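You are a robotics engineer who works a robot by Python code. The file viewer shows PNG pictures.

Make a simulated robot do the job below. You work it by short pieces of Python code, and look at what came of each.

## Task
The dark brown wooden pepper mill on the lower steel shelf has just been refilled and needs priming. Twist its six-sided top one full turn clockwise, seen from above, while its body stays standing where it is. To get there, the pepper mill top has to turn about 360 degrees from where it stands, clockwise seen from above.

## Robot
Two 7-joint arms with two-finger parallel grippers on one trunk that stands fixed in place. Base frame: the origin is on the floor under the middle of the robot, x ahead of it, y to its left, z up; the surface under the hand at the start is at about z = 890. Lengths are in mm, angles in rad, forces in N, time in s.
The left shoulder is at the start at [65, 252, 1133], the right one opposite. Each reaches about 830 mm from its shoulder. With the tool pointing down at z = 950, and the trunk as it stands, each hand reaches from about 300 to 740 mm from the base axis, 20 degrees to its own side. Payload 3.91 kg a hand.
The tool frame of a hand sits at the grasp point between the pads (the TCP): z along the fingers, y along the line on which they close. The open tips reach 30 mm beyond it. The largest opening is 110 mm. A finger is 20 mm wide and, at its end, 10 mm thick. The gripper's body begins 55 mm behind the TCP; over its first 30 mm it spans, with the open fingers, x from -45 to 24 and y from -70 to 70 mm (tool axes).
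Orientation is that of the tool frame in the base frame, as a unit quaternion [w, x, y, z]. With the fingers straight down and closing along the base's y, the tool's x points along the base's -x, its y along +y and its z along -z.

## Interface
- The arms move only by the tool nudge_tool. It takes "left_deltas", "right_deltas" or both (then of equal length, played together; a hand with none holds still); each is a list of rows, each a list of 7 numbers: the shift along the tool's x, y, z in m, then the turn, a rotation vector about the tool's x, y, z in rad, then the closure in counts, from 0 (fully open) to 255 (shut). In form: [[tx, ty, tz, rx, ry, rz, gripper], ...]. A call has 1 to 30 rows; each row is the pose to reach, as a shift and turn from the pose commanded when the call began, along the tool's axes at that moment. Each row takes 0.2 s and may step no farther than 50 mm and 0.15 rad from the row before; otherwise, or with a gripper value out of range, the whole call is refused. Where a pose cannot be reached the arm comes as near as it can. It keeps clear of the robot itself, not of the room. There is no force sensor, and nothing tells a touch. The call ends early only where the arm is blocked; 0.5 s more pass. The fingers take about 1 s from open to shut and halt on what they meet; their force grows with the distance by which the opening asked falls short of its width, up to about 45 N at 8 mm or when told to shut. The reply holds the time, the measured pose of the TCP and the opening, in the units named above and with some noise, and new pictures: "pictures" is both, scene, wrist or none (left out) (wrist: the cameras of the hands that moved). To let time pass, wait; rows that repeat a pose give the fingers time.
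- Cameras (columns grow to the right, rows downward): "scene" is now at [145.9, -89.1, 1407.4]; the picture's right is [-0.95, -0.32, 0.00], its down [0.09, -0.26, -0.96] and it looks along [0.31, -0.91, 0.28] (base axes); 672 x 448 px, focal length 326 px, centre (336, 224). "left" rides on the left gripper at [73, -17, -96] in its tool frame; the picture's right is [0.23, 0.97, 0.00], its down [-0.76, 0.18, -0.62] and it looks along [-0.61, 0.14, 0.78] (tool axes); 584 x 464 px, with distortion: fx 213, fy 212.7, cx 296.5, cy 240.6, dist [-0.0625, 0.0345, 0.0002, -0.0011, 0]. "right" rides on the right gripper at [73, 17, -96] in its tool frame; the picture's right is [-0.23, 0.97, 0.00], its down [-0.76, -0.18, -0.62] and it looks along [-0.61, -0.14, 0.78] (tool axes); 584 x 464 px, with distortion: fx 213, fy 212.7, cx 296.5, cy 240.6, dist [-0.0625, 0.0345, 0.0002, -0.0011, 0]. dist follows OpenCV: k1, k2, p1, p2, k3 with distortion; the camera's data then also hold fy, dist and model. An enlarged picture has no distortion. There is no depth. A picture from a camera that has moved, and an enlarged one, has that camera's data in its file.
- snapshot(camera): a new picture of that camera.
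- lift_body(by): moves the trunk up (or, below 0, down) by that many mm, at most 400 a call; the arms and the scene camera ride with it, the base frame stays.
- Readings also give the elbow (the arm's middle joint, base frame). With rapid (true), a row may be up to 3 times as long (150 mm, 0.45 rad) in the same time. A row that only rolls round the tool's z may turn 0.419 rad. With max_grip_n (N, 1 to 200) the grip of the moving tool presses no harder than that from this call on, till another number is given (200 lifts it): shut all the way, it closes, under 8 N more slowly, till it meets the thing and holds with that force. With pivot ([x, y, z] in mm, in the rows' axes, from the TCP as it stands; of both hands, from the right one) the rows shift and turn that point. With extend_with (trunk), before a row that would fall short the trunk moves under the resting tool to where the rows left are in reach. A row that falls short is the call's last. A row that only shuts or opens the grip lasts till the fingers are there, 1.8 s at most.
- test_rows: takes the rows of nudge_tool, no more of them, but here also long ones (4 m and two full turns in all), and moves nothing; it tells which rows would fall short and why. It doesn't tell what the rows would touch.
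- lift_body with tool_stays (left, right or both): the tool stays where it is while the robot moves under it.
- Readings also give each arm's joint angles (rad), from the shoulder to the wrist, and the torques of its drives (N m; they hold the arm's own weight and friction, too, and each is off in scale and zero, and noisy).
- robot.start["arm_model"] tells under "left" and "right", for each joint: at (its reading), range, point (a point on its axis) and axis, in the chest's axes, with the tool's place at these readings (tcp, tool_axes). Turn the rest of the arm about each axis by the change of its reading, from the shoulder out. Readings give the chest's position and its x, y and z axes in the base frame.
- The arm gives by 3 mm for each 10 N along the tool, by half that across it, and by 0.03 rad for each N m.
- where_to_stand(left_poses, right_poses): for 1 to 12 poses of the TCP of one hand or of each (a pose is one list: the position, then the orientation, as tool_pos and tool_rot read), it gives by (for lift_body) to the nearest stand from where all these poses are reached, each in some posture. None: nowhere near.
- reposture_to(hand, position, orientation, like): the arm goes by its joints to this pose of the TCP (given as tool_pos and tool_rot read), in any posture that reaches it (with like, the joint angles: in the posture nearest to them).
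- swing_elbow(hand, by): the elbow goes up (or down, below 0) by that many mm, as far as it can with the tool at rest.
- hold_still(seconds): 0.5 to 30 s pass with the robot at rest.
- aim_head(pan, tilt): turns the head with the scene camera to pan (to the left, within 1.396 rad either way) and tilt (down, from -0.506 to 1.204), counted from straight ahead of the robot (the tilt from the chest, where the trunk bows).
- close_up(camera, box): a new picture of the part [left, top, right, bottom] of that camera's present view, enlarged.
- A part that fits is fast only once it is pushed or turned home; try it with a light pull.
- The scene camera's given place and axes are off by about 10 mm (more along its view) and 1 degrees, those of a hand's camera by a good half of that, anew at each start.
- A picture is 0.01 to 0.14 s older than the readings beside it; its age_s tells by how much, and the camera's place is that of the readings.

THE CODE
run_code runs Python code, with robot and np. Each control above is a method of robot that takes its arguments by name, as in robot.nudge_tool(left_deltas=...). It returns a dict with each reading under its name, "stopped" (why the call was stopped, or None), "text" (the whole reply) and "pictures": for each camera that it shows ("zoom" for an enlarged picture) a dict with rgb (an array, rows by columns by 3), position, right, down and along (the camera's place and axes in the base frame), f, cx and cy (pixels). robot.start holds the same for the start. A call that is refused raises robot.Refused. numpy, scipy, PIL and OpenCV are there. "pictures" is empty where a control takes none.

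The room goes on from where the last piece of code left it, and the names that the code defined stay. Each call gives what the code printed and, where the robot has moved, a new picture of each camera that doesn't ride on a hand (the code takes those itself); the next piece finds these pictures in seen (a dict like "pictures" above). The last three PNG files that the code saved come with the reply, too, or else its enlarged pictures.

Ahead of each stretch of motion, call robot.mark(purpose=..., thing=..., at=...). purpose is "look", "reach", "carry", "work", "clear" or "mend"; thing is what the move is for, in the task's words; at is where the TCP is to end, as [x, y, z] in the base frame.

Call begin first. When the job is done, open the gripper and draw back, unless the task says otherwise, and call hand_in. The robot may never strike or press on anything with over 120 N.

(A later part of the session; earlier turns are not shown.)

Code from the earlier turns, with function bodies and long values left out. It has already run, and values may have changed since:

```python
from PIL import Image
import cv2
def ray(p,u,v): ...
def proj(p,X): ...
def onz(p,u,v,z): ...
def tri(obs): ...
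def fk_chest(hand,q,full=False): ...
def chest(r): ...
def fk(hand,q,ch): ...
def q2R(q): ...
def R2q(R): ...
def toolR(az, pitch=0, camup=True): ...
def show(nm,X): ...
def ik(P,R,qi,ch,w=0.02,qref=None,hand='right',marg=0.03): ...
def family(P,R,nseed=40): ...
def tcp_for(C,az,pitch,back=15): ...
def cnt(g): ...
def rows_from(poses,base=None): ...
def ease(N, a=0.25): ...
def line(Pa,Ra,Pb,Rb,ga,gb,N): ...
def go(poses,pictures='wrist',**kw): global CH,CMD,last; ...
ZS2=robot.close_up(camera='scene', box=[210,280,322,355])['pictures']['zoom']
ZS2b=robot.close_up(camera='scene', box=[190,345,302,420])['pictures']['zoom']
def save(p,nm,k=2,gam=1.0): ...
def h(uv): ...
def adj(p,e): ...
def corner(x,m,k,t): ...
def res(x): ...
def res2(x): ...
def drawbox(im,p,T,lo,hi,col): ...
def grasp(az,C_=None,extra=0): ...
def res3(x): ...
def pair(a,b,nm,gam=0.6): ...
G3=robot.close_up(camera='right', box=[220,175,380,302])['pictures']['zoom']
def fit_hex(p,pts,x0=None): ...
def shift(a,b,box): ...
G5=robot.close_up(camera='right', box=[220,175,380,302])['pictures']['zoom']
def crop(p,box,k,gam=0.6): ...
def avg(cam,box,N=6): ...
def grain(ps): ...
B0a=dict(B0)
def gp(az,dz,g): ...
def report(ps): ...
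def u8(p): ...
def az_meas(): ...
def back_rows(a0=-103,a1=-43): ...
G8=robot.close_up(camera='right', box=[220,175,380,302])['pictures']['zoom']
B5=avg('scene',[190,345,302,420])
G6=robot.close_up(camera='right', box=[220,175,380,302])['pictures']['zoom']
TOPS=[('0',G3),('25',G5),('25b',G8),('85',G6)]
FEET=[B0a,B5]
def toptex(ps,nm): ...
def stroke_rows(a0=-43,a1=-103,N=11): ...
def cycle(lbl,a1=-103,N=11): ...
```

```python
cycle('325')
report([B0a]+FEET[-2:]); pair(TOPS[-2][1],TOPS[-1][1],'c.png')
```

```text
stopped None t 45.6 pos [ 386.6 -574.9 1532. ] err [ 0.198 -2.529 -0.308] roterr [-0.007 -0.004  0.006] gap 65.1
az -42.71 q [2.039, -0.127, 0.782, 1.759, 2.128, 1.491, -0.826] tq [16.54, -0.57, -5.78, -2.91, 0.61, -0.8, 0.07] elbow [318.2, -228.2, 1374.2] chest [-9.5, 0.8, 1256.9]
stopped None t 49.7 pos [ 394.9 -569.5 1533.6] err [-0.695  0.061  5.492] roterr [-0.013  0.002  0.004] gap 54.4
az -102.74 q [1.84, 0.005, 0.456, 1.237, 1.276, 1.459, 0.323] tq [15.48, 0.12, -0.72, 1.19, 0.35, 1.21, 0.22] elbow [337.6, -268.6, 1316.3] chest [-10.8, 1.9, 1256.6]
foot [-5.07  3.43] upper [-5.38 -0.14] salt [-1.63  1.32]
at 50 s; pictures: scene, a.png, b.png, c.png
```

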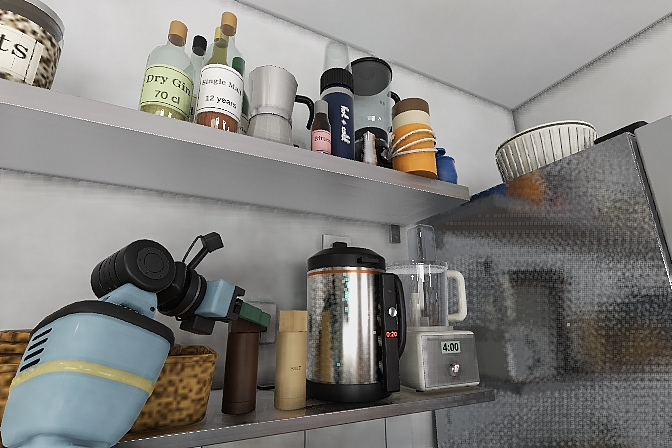

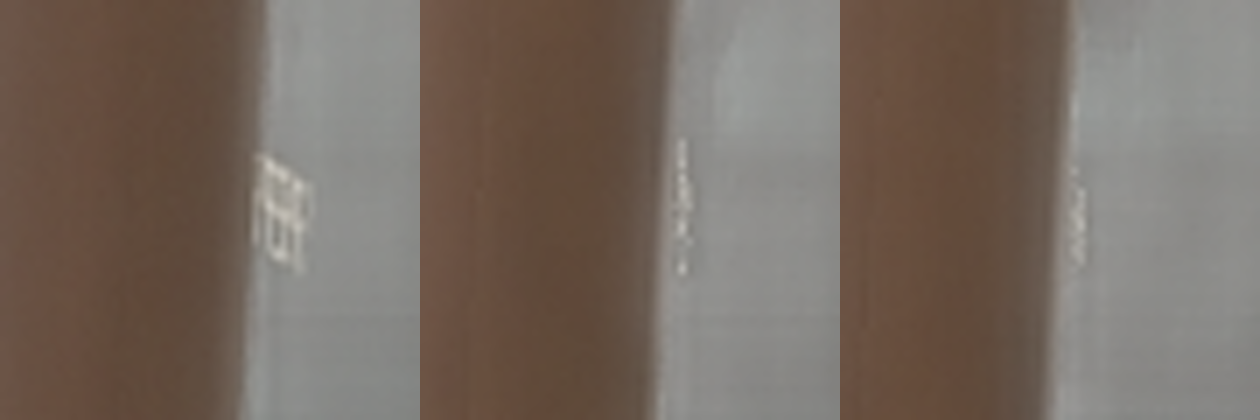

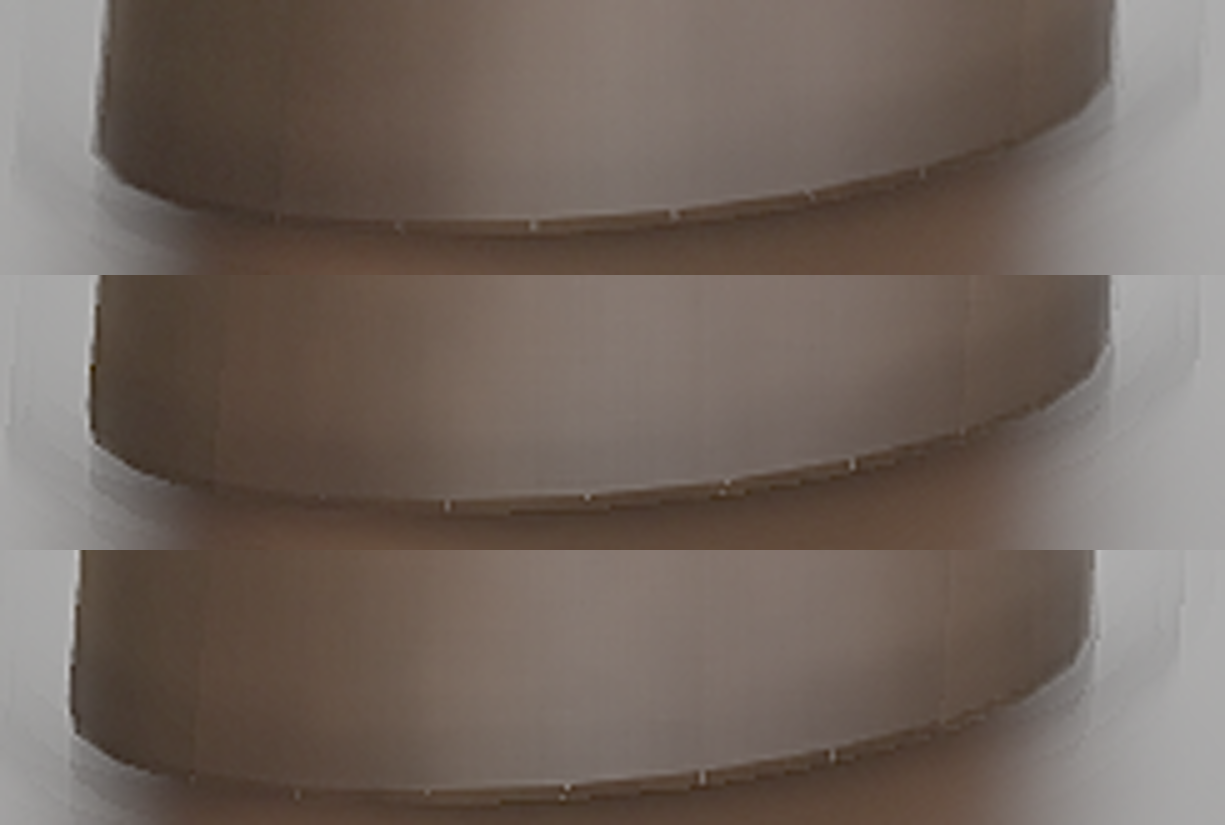

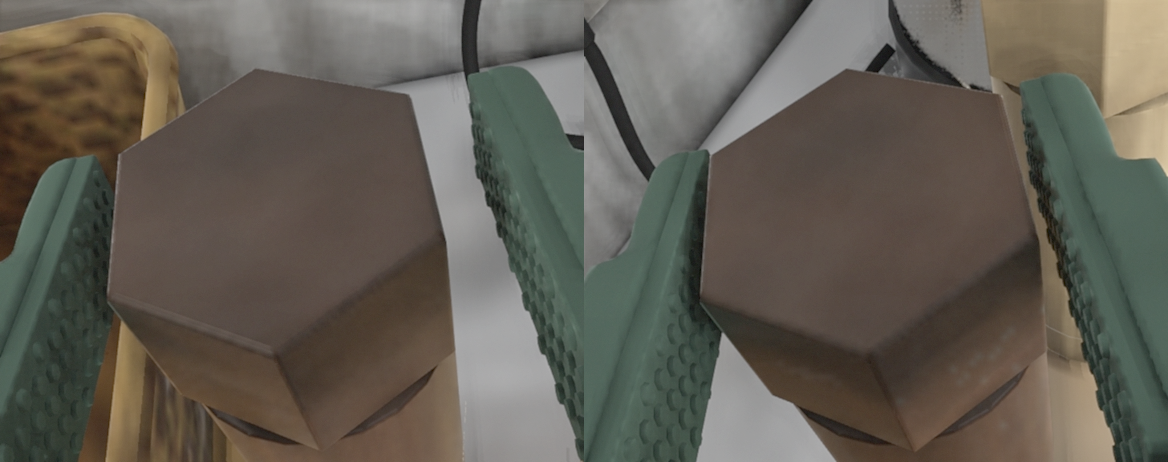

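```python
cycle('370',a1=-88.3,N=9)
report([B0a]+FEET[-2:]); pair(TOPS[-2][1],TOPS[-1][1],'c.png')
```

```text
stopped None t 52.7 pos [ 387.5 -572.6 1531.7] err [ 1.098 -0.229 -0.608] roterr [-0.001 -0.002  0.002] gap 64.7
az -42.87 q [2.066, -0.157, 0.82, 1.758, 2.091, 1.457, -0.838] tq [16.12, -0.41, -5.58, -2.92, 0.67, -0.91, 0.05] elbow [315.3, -222.2, 1384.2] chest [-9.5, -0.5, 1256.9]
stopped None t 56.4 pos [ 392.5 -568.6 1532.2] err [-0.647  0.718  4.092] roterr [-0.014 -0.002  0.009] gap 54.5
az -87.79 q [1.843, -0.103, 0.555, 1.459, 1.442, 1.299, 0.049] tq [14.84, 0.18, -2.14, 0.4, 0.15, 0.58, 0.25] elbow [335.2, -234.9, 1315.5] chest [-11.2, 0.9, 1257.9]
foot [-5.98  2.92] upper [-5.75 -2.11] salt [-1.33  0.54]
at 56 s; pictures: scene, a.png, b.png, c.png
```

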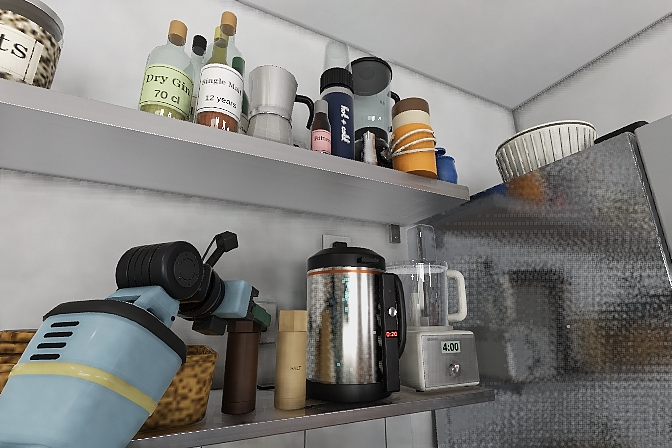

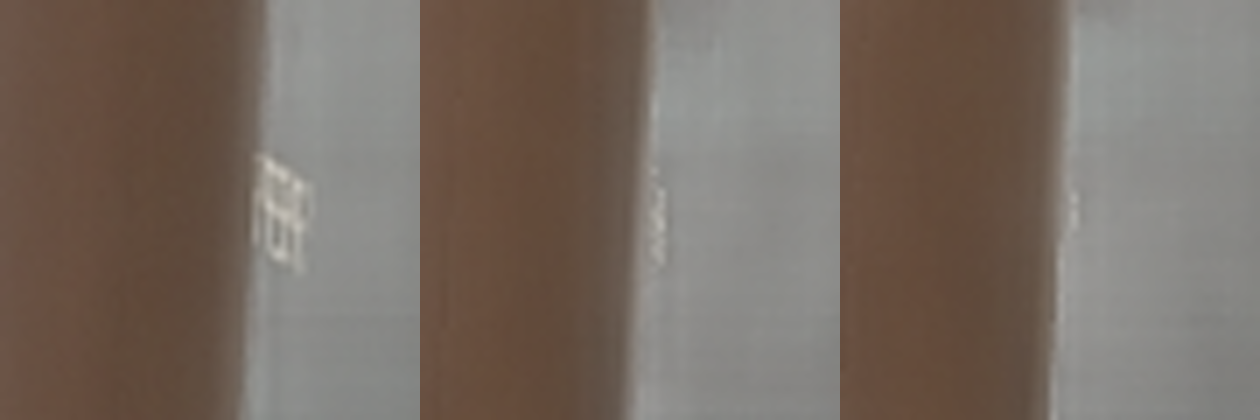

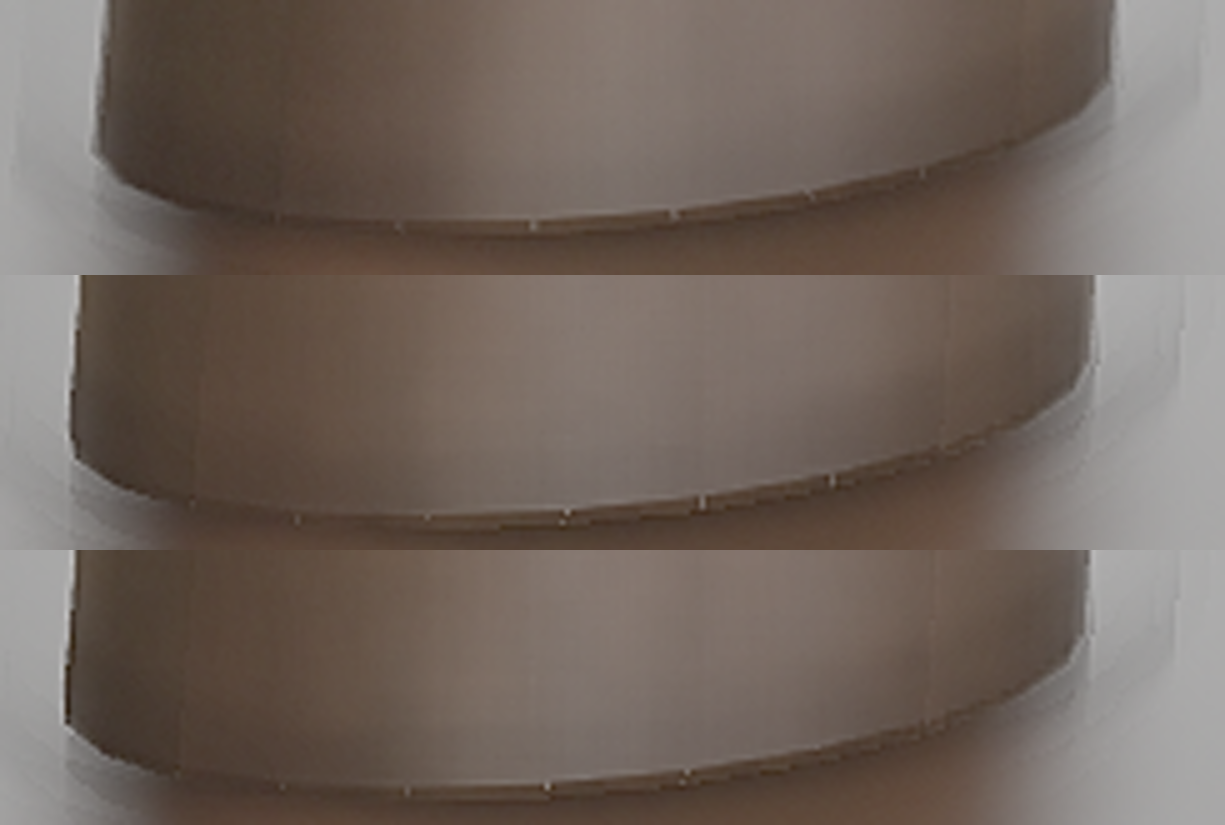

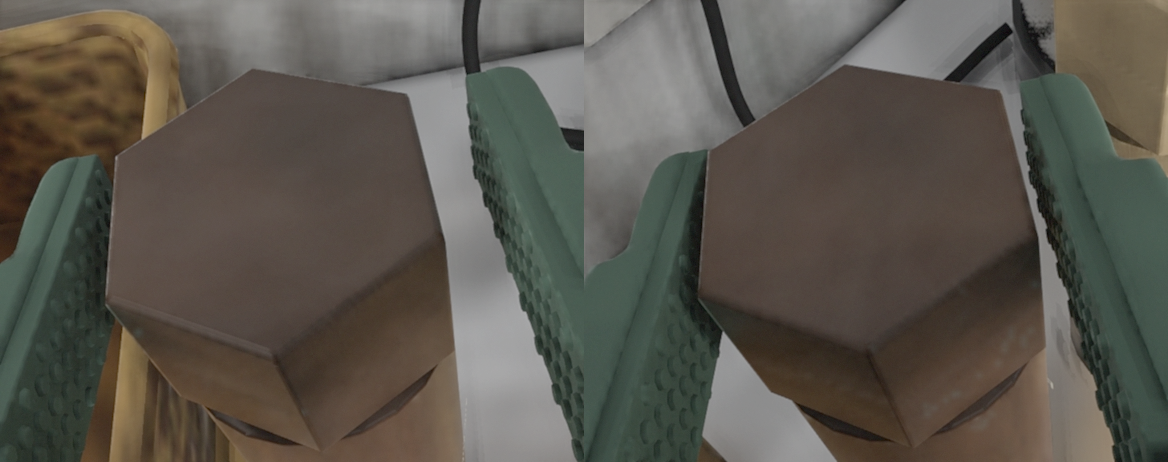

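```python
robot.mark(purpose='mend',thing='pepper mill body',at=[float(x) for x in grasp(-78)[0].round()])
r=go([gp(-88.3,-1,255.),gp(-88.3,1.0,255.)]+[gp(-88.3+10.2*u,1.0,255.) for u in ease(3,0.3)]+[gp(-78.1,-0.3,255.)],pictures='none')
FEET.append(avg('scene',[190,345,302,420]))
report([B0a]+FEET[-2:])
G9=robot.close_up(camera='right', box=[220,175,380,302])['pictures']['zoom']; pair(G3,G9,'c.png')
```

```text
stopped None t 57.9 pos [ 392.9 -571.1 1531. ] err [ 1.45  -1.579 -1.008] roterr [-0.004 -0.005  0.   ] gap 54.5
az -78.02 q [1.876, -0.147, 0.618, 1.566, 1.588, 1.253, -0.154] tq [18.23, -0.48, -5.19, 0.04, 0.12, -1.24, -0.01] elbow [335.2, -218.9, 1327.2] chest [-10.6, -0.1, 1256.7]
foot [-4.01 -1.4 ] upper [-1.82 -2.62] salt [ 0.41 -0.43]
at 58 s; pictures: scene, a.png, b.png, c.png
```

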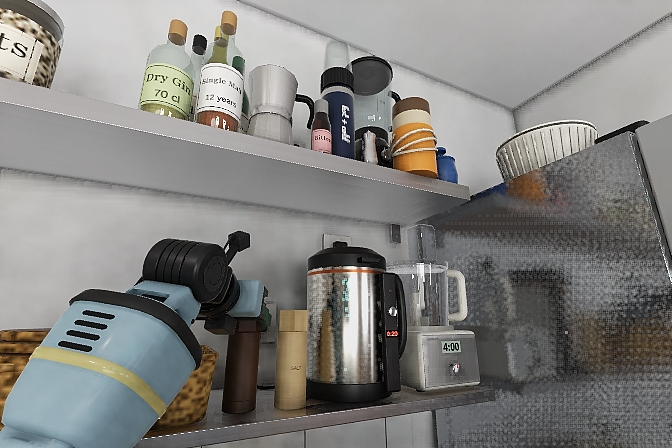

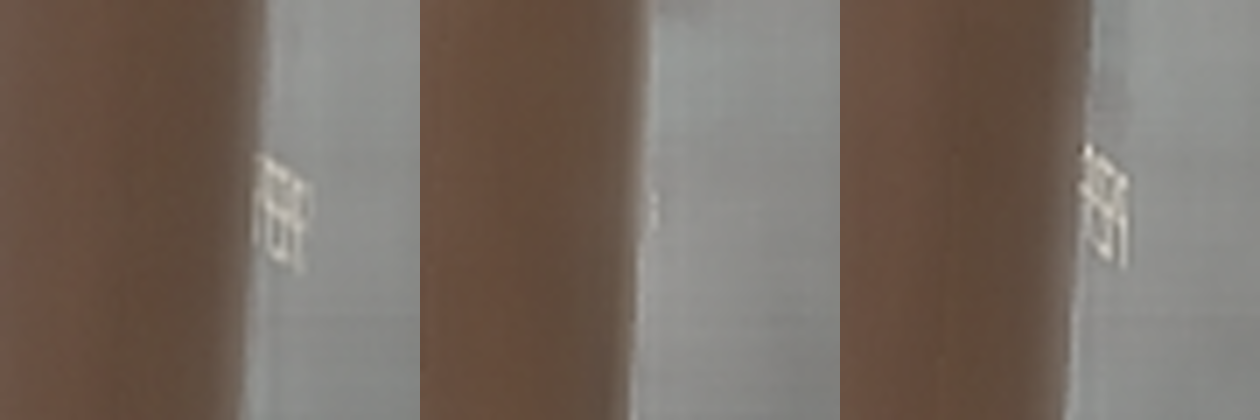

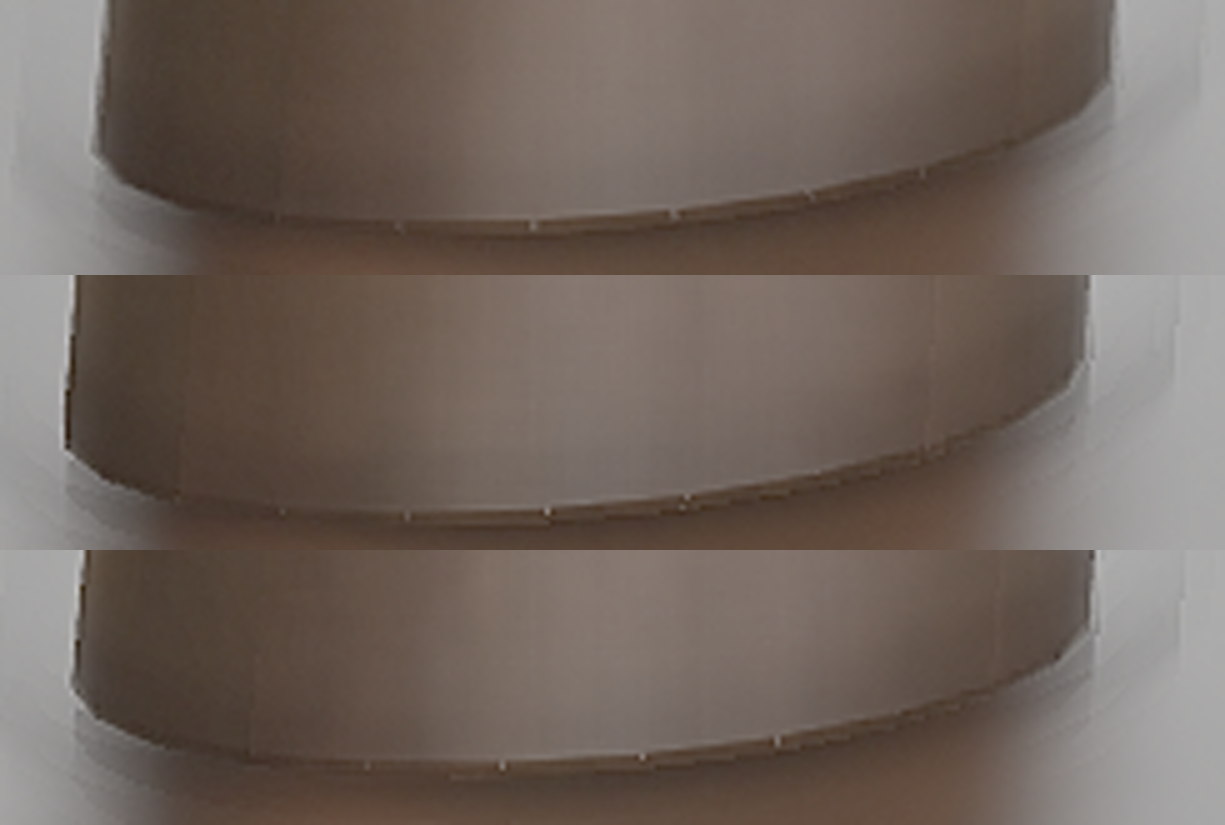

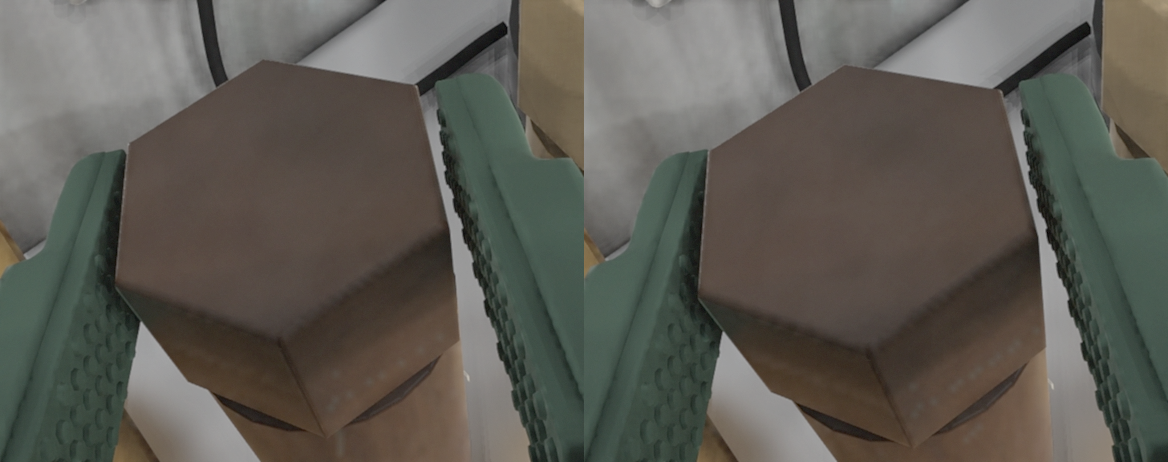

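```python
P,R,_=gp(-78.1,-0.3,0)
Pend=P-160*R[:,2]
poses=[(P,R,cnt(66))]+[(P+(Pend-P)*u,R,cnt(66) if u<0.5 else cnt(66+44*min(1,(u-0.45)/0.5))) for u in ease(9,0.3)]
t=robot.test_rows(right_deltas=rows_from(poses))['text']; print(t)
if 'every row' in t:
    robot.mark(purpose='clear',thing='pepper mill top',at=[float(x) for x in Pend.round()])
    r=go(poses,pictures='none')
    E1=robot.close_up(camera='scene', box=[210,280,322,355])['pictures']['zoom']; pair(ZS2,E1,'a.png')
    E2=robot.close_up(camera='scene', box=[190,345,302,420])['pictures']['zoom']; pair(ZS2b,E2,'b.png')
    save(robot.snapshot(camera='right')['pictures']['right'],'c.png',2)
```

```text
every row is in reach
stopped None t 60.6 pos [ 361.7 -418.7 1574.2] err [ 1.964  0.324 -1.91 ] roterr [-0.006 -0.003  0.001] gap 109.8
az -78.0 q [1.862, -0.258, 0.237, 1.614, 1.485, 1.627, -0.155] tq [17.34, 0.07, -2.54, -0.05, 0.03, -1.11, -0.04] elbow [329.7, -172.5, 1324.1] chest [-8.9, -0.7, 1255.8]
at 61 s; pictures: scene, a.png, b.png, c.png
```

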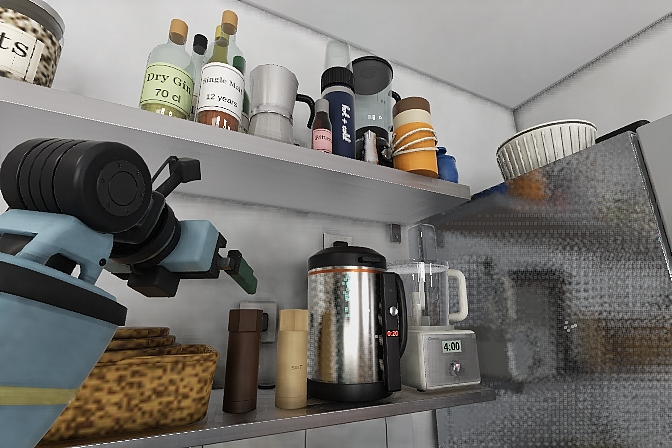

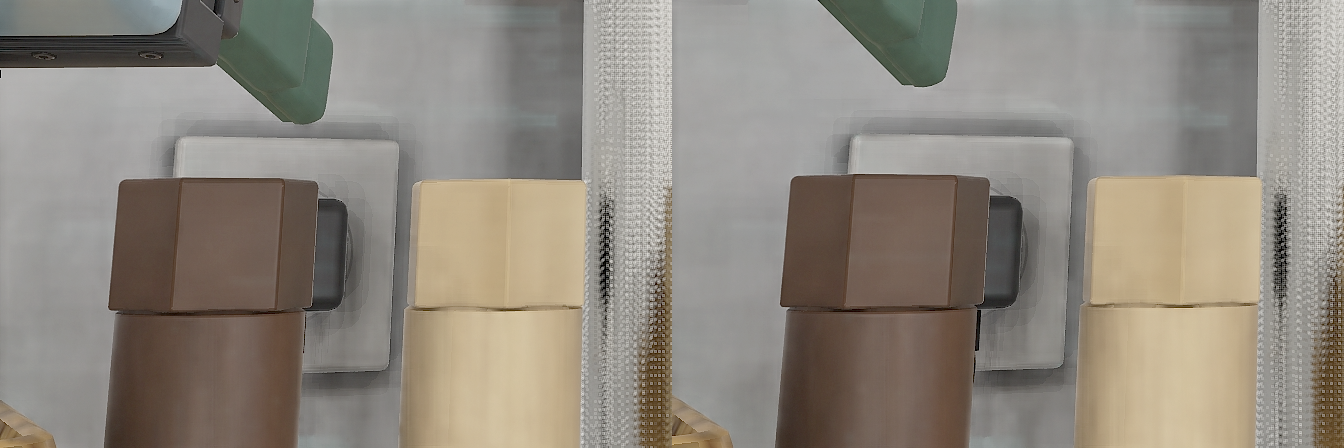

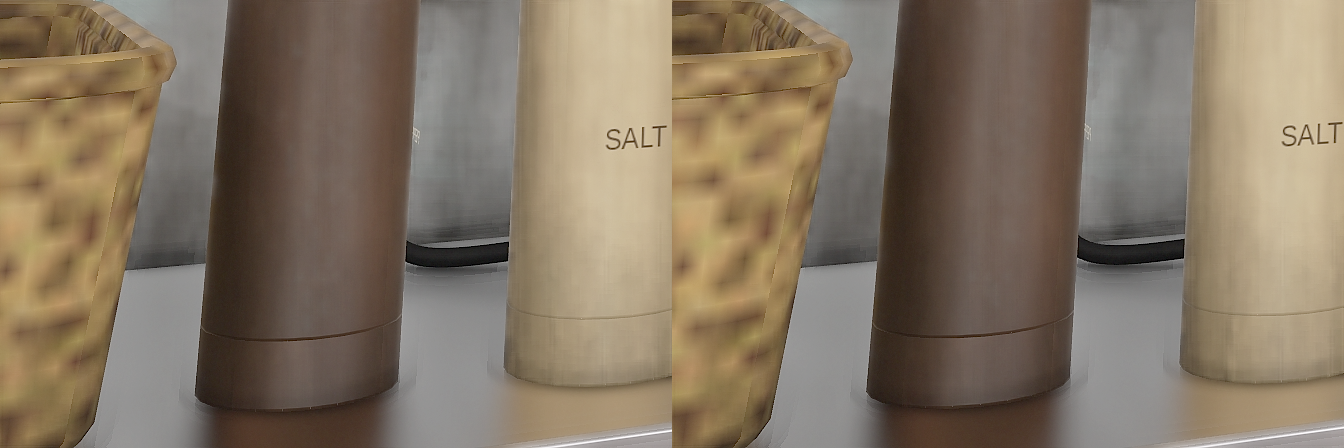

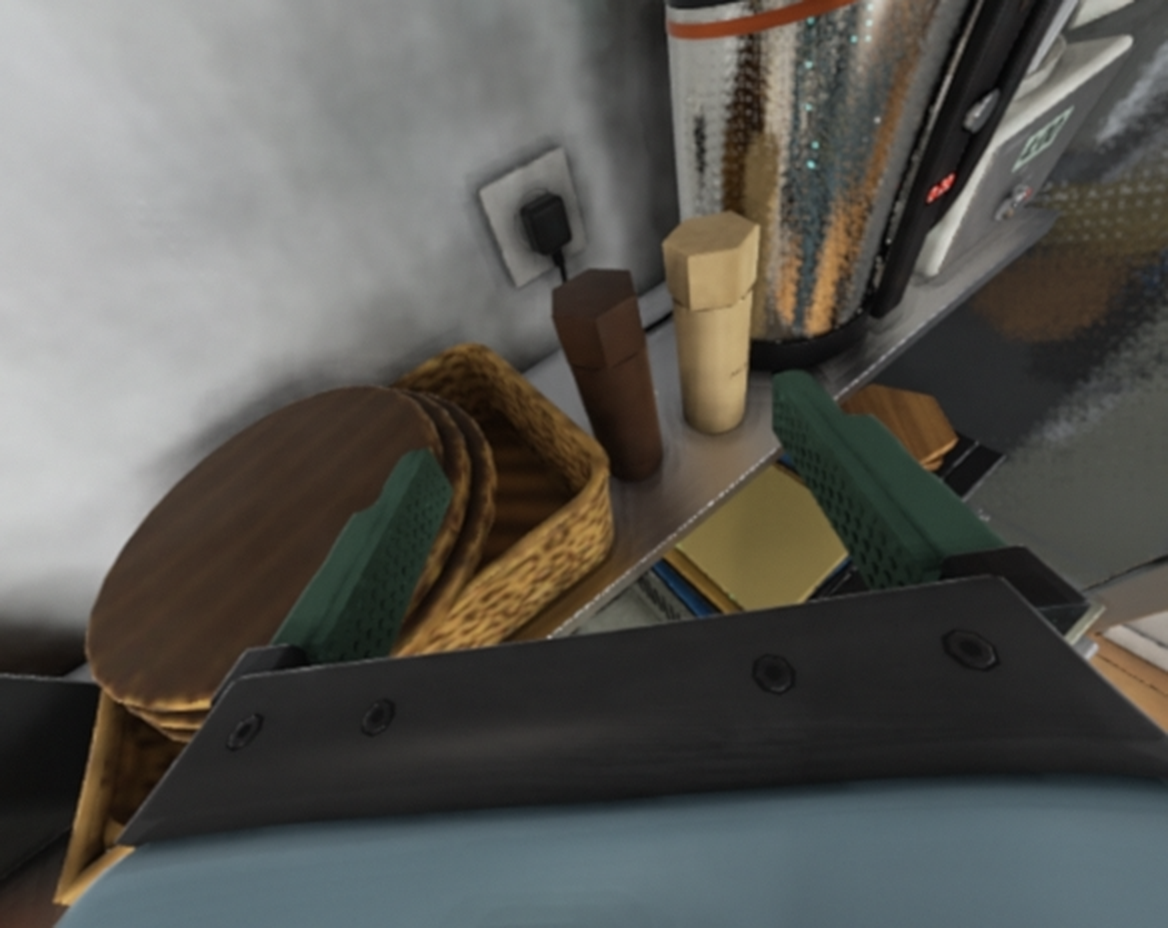

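Request:
hand_in()

```text
Handed in.
```

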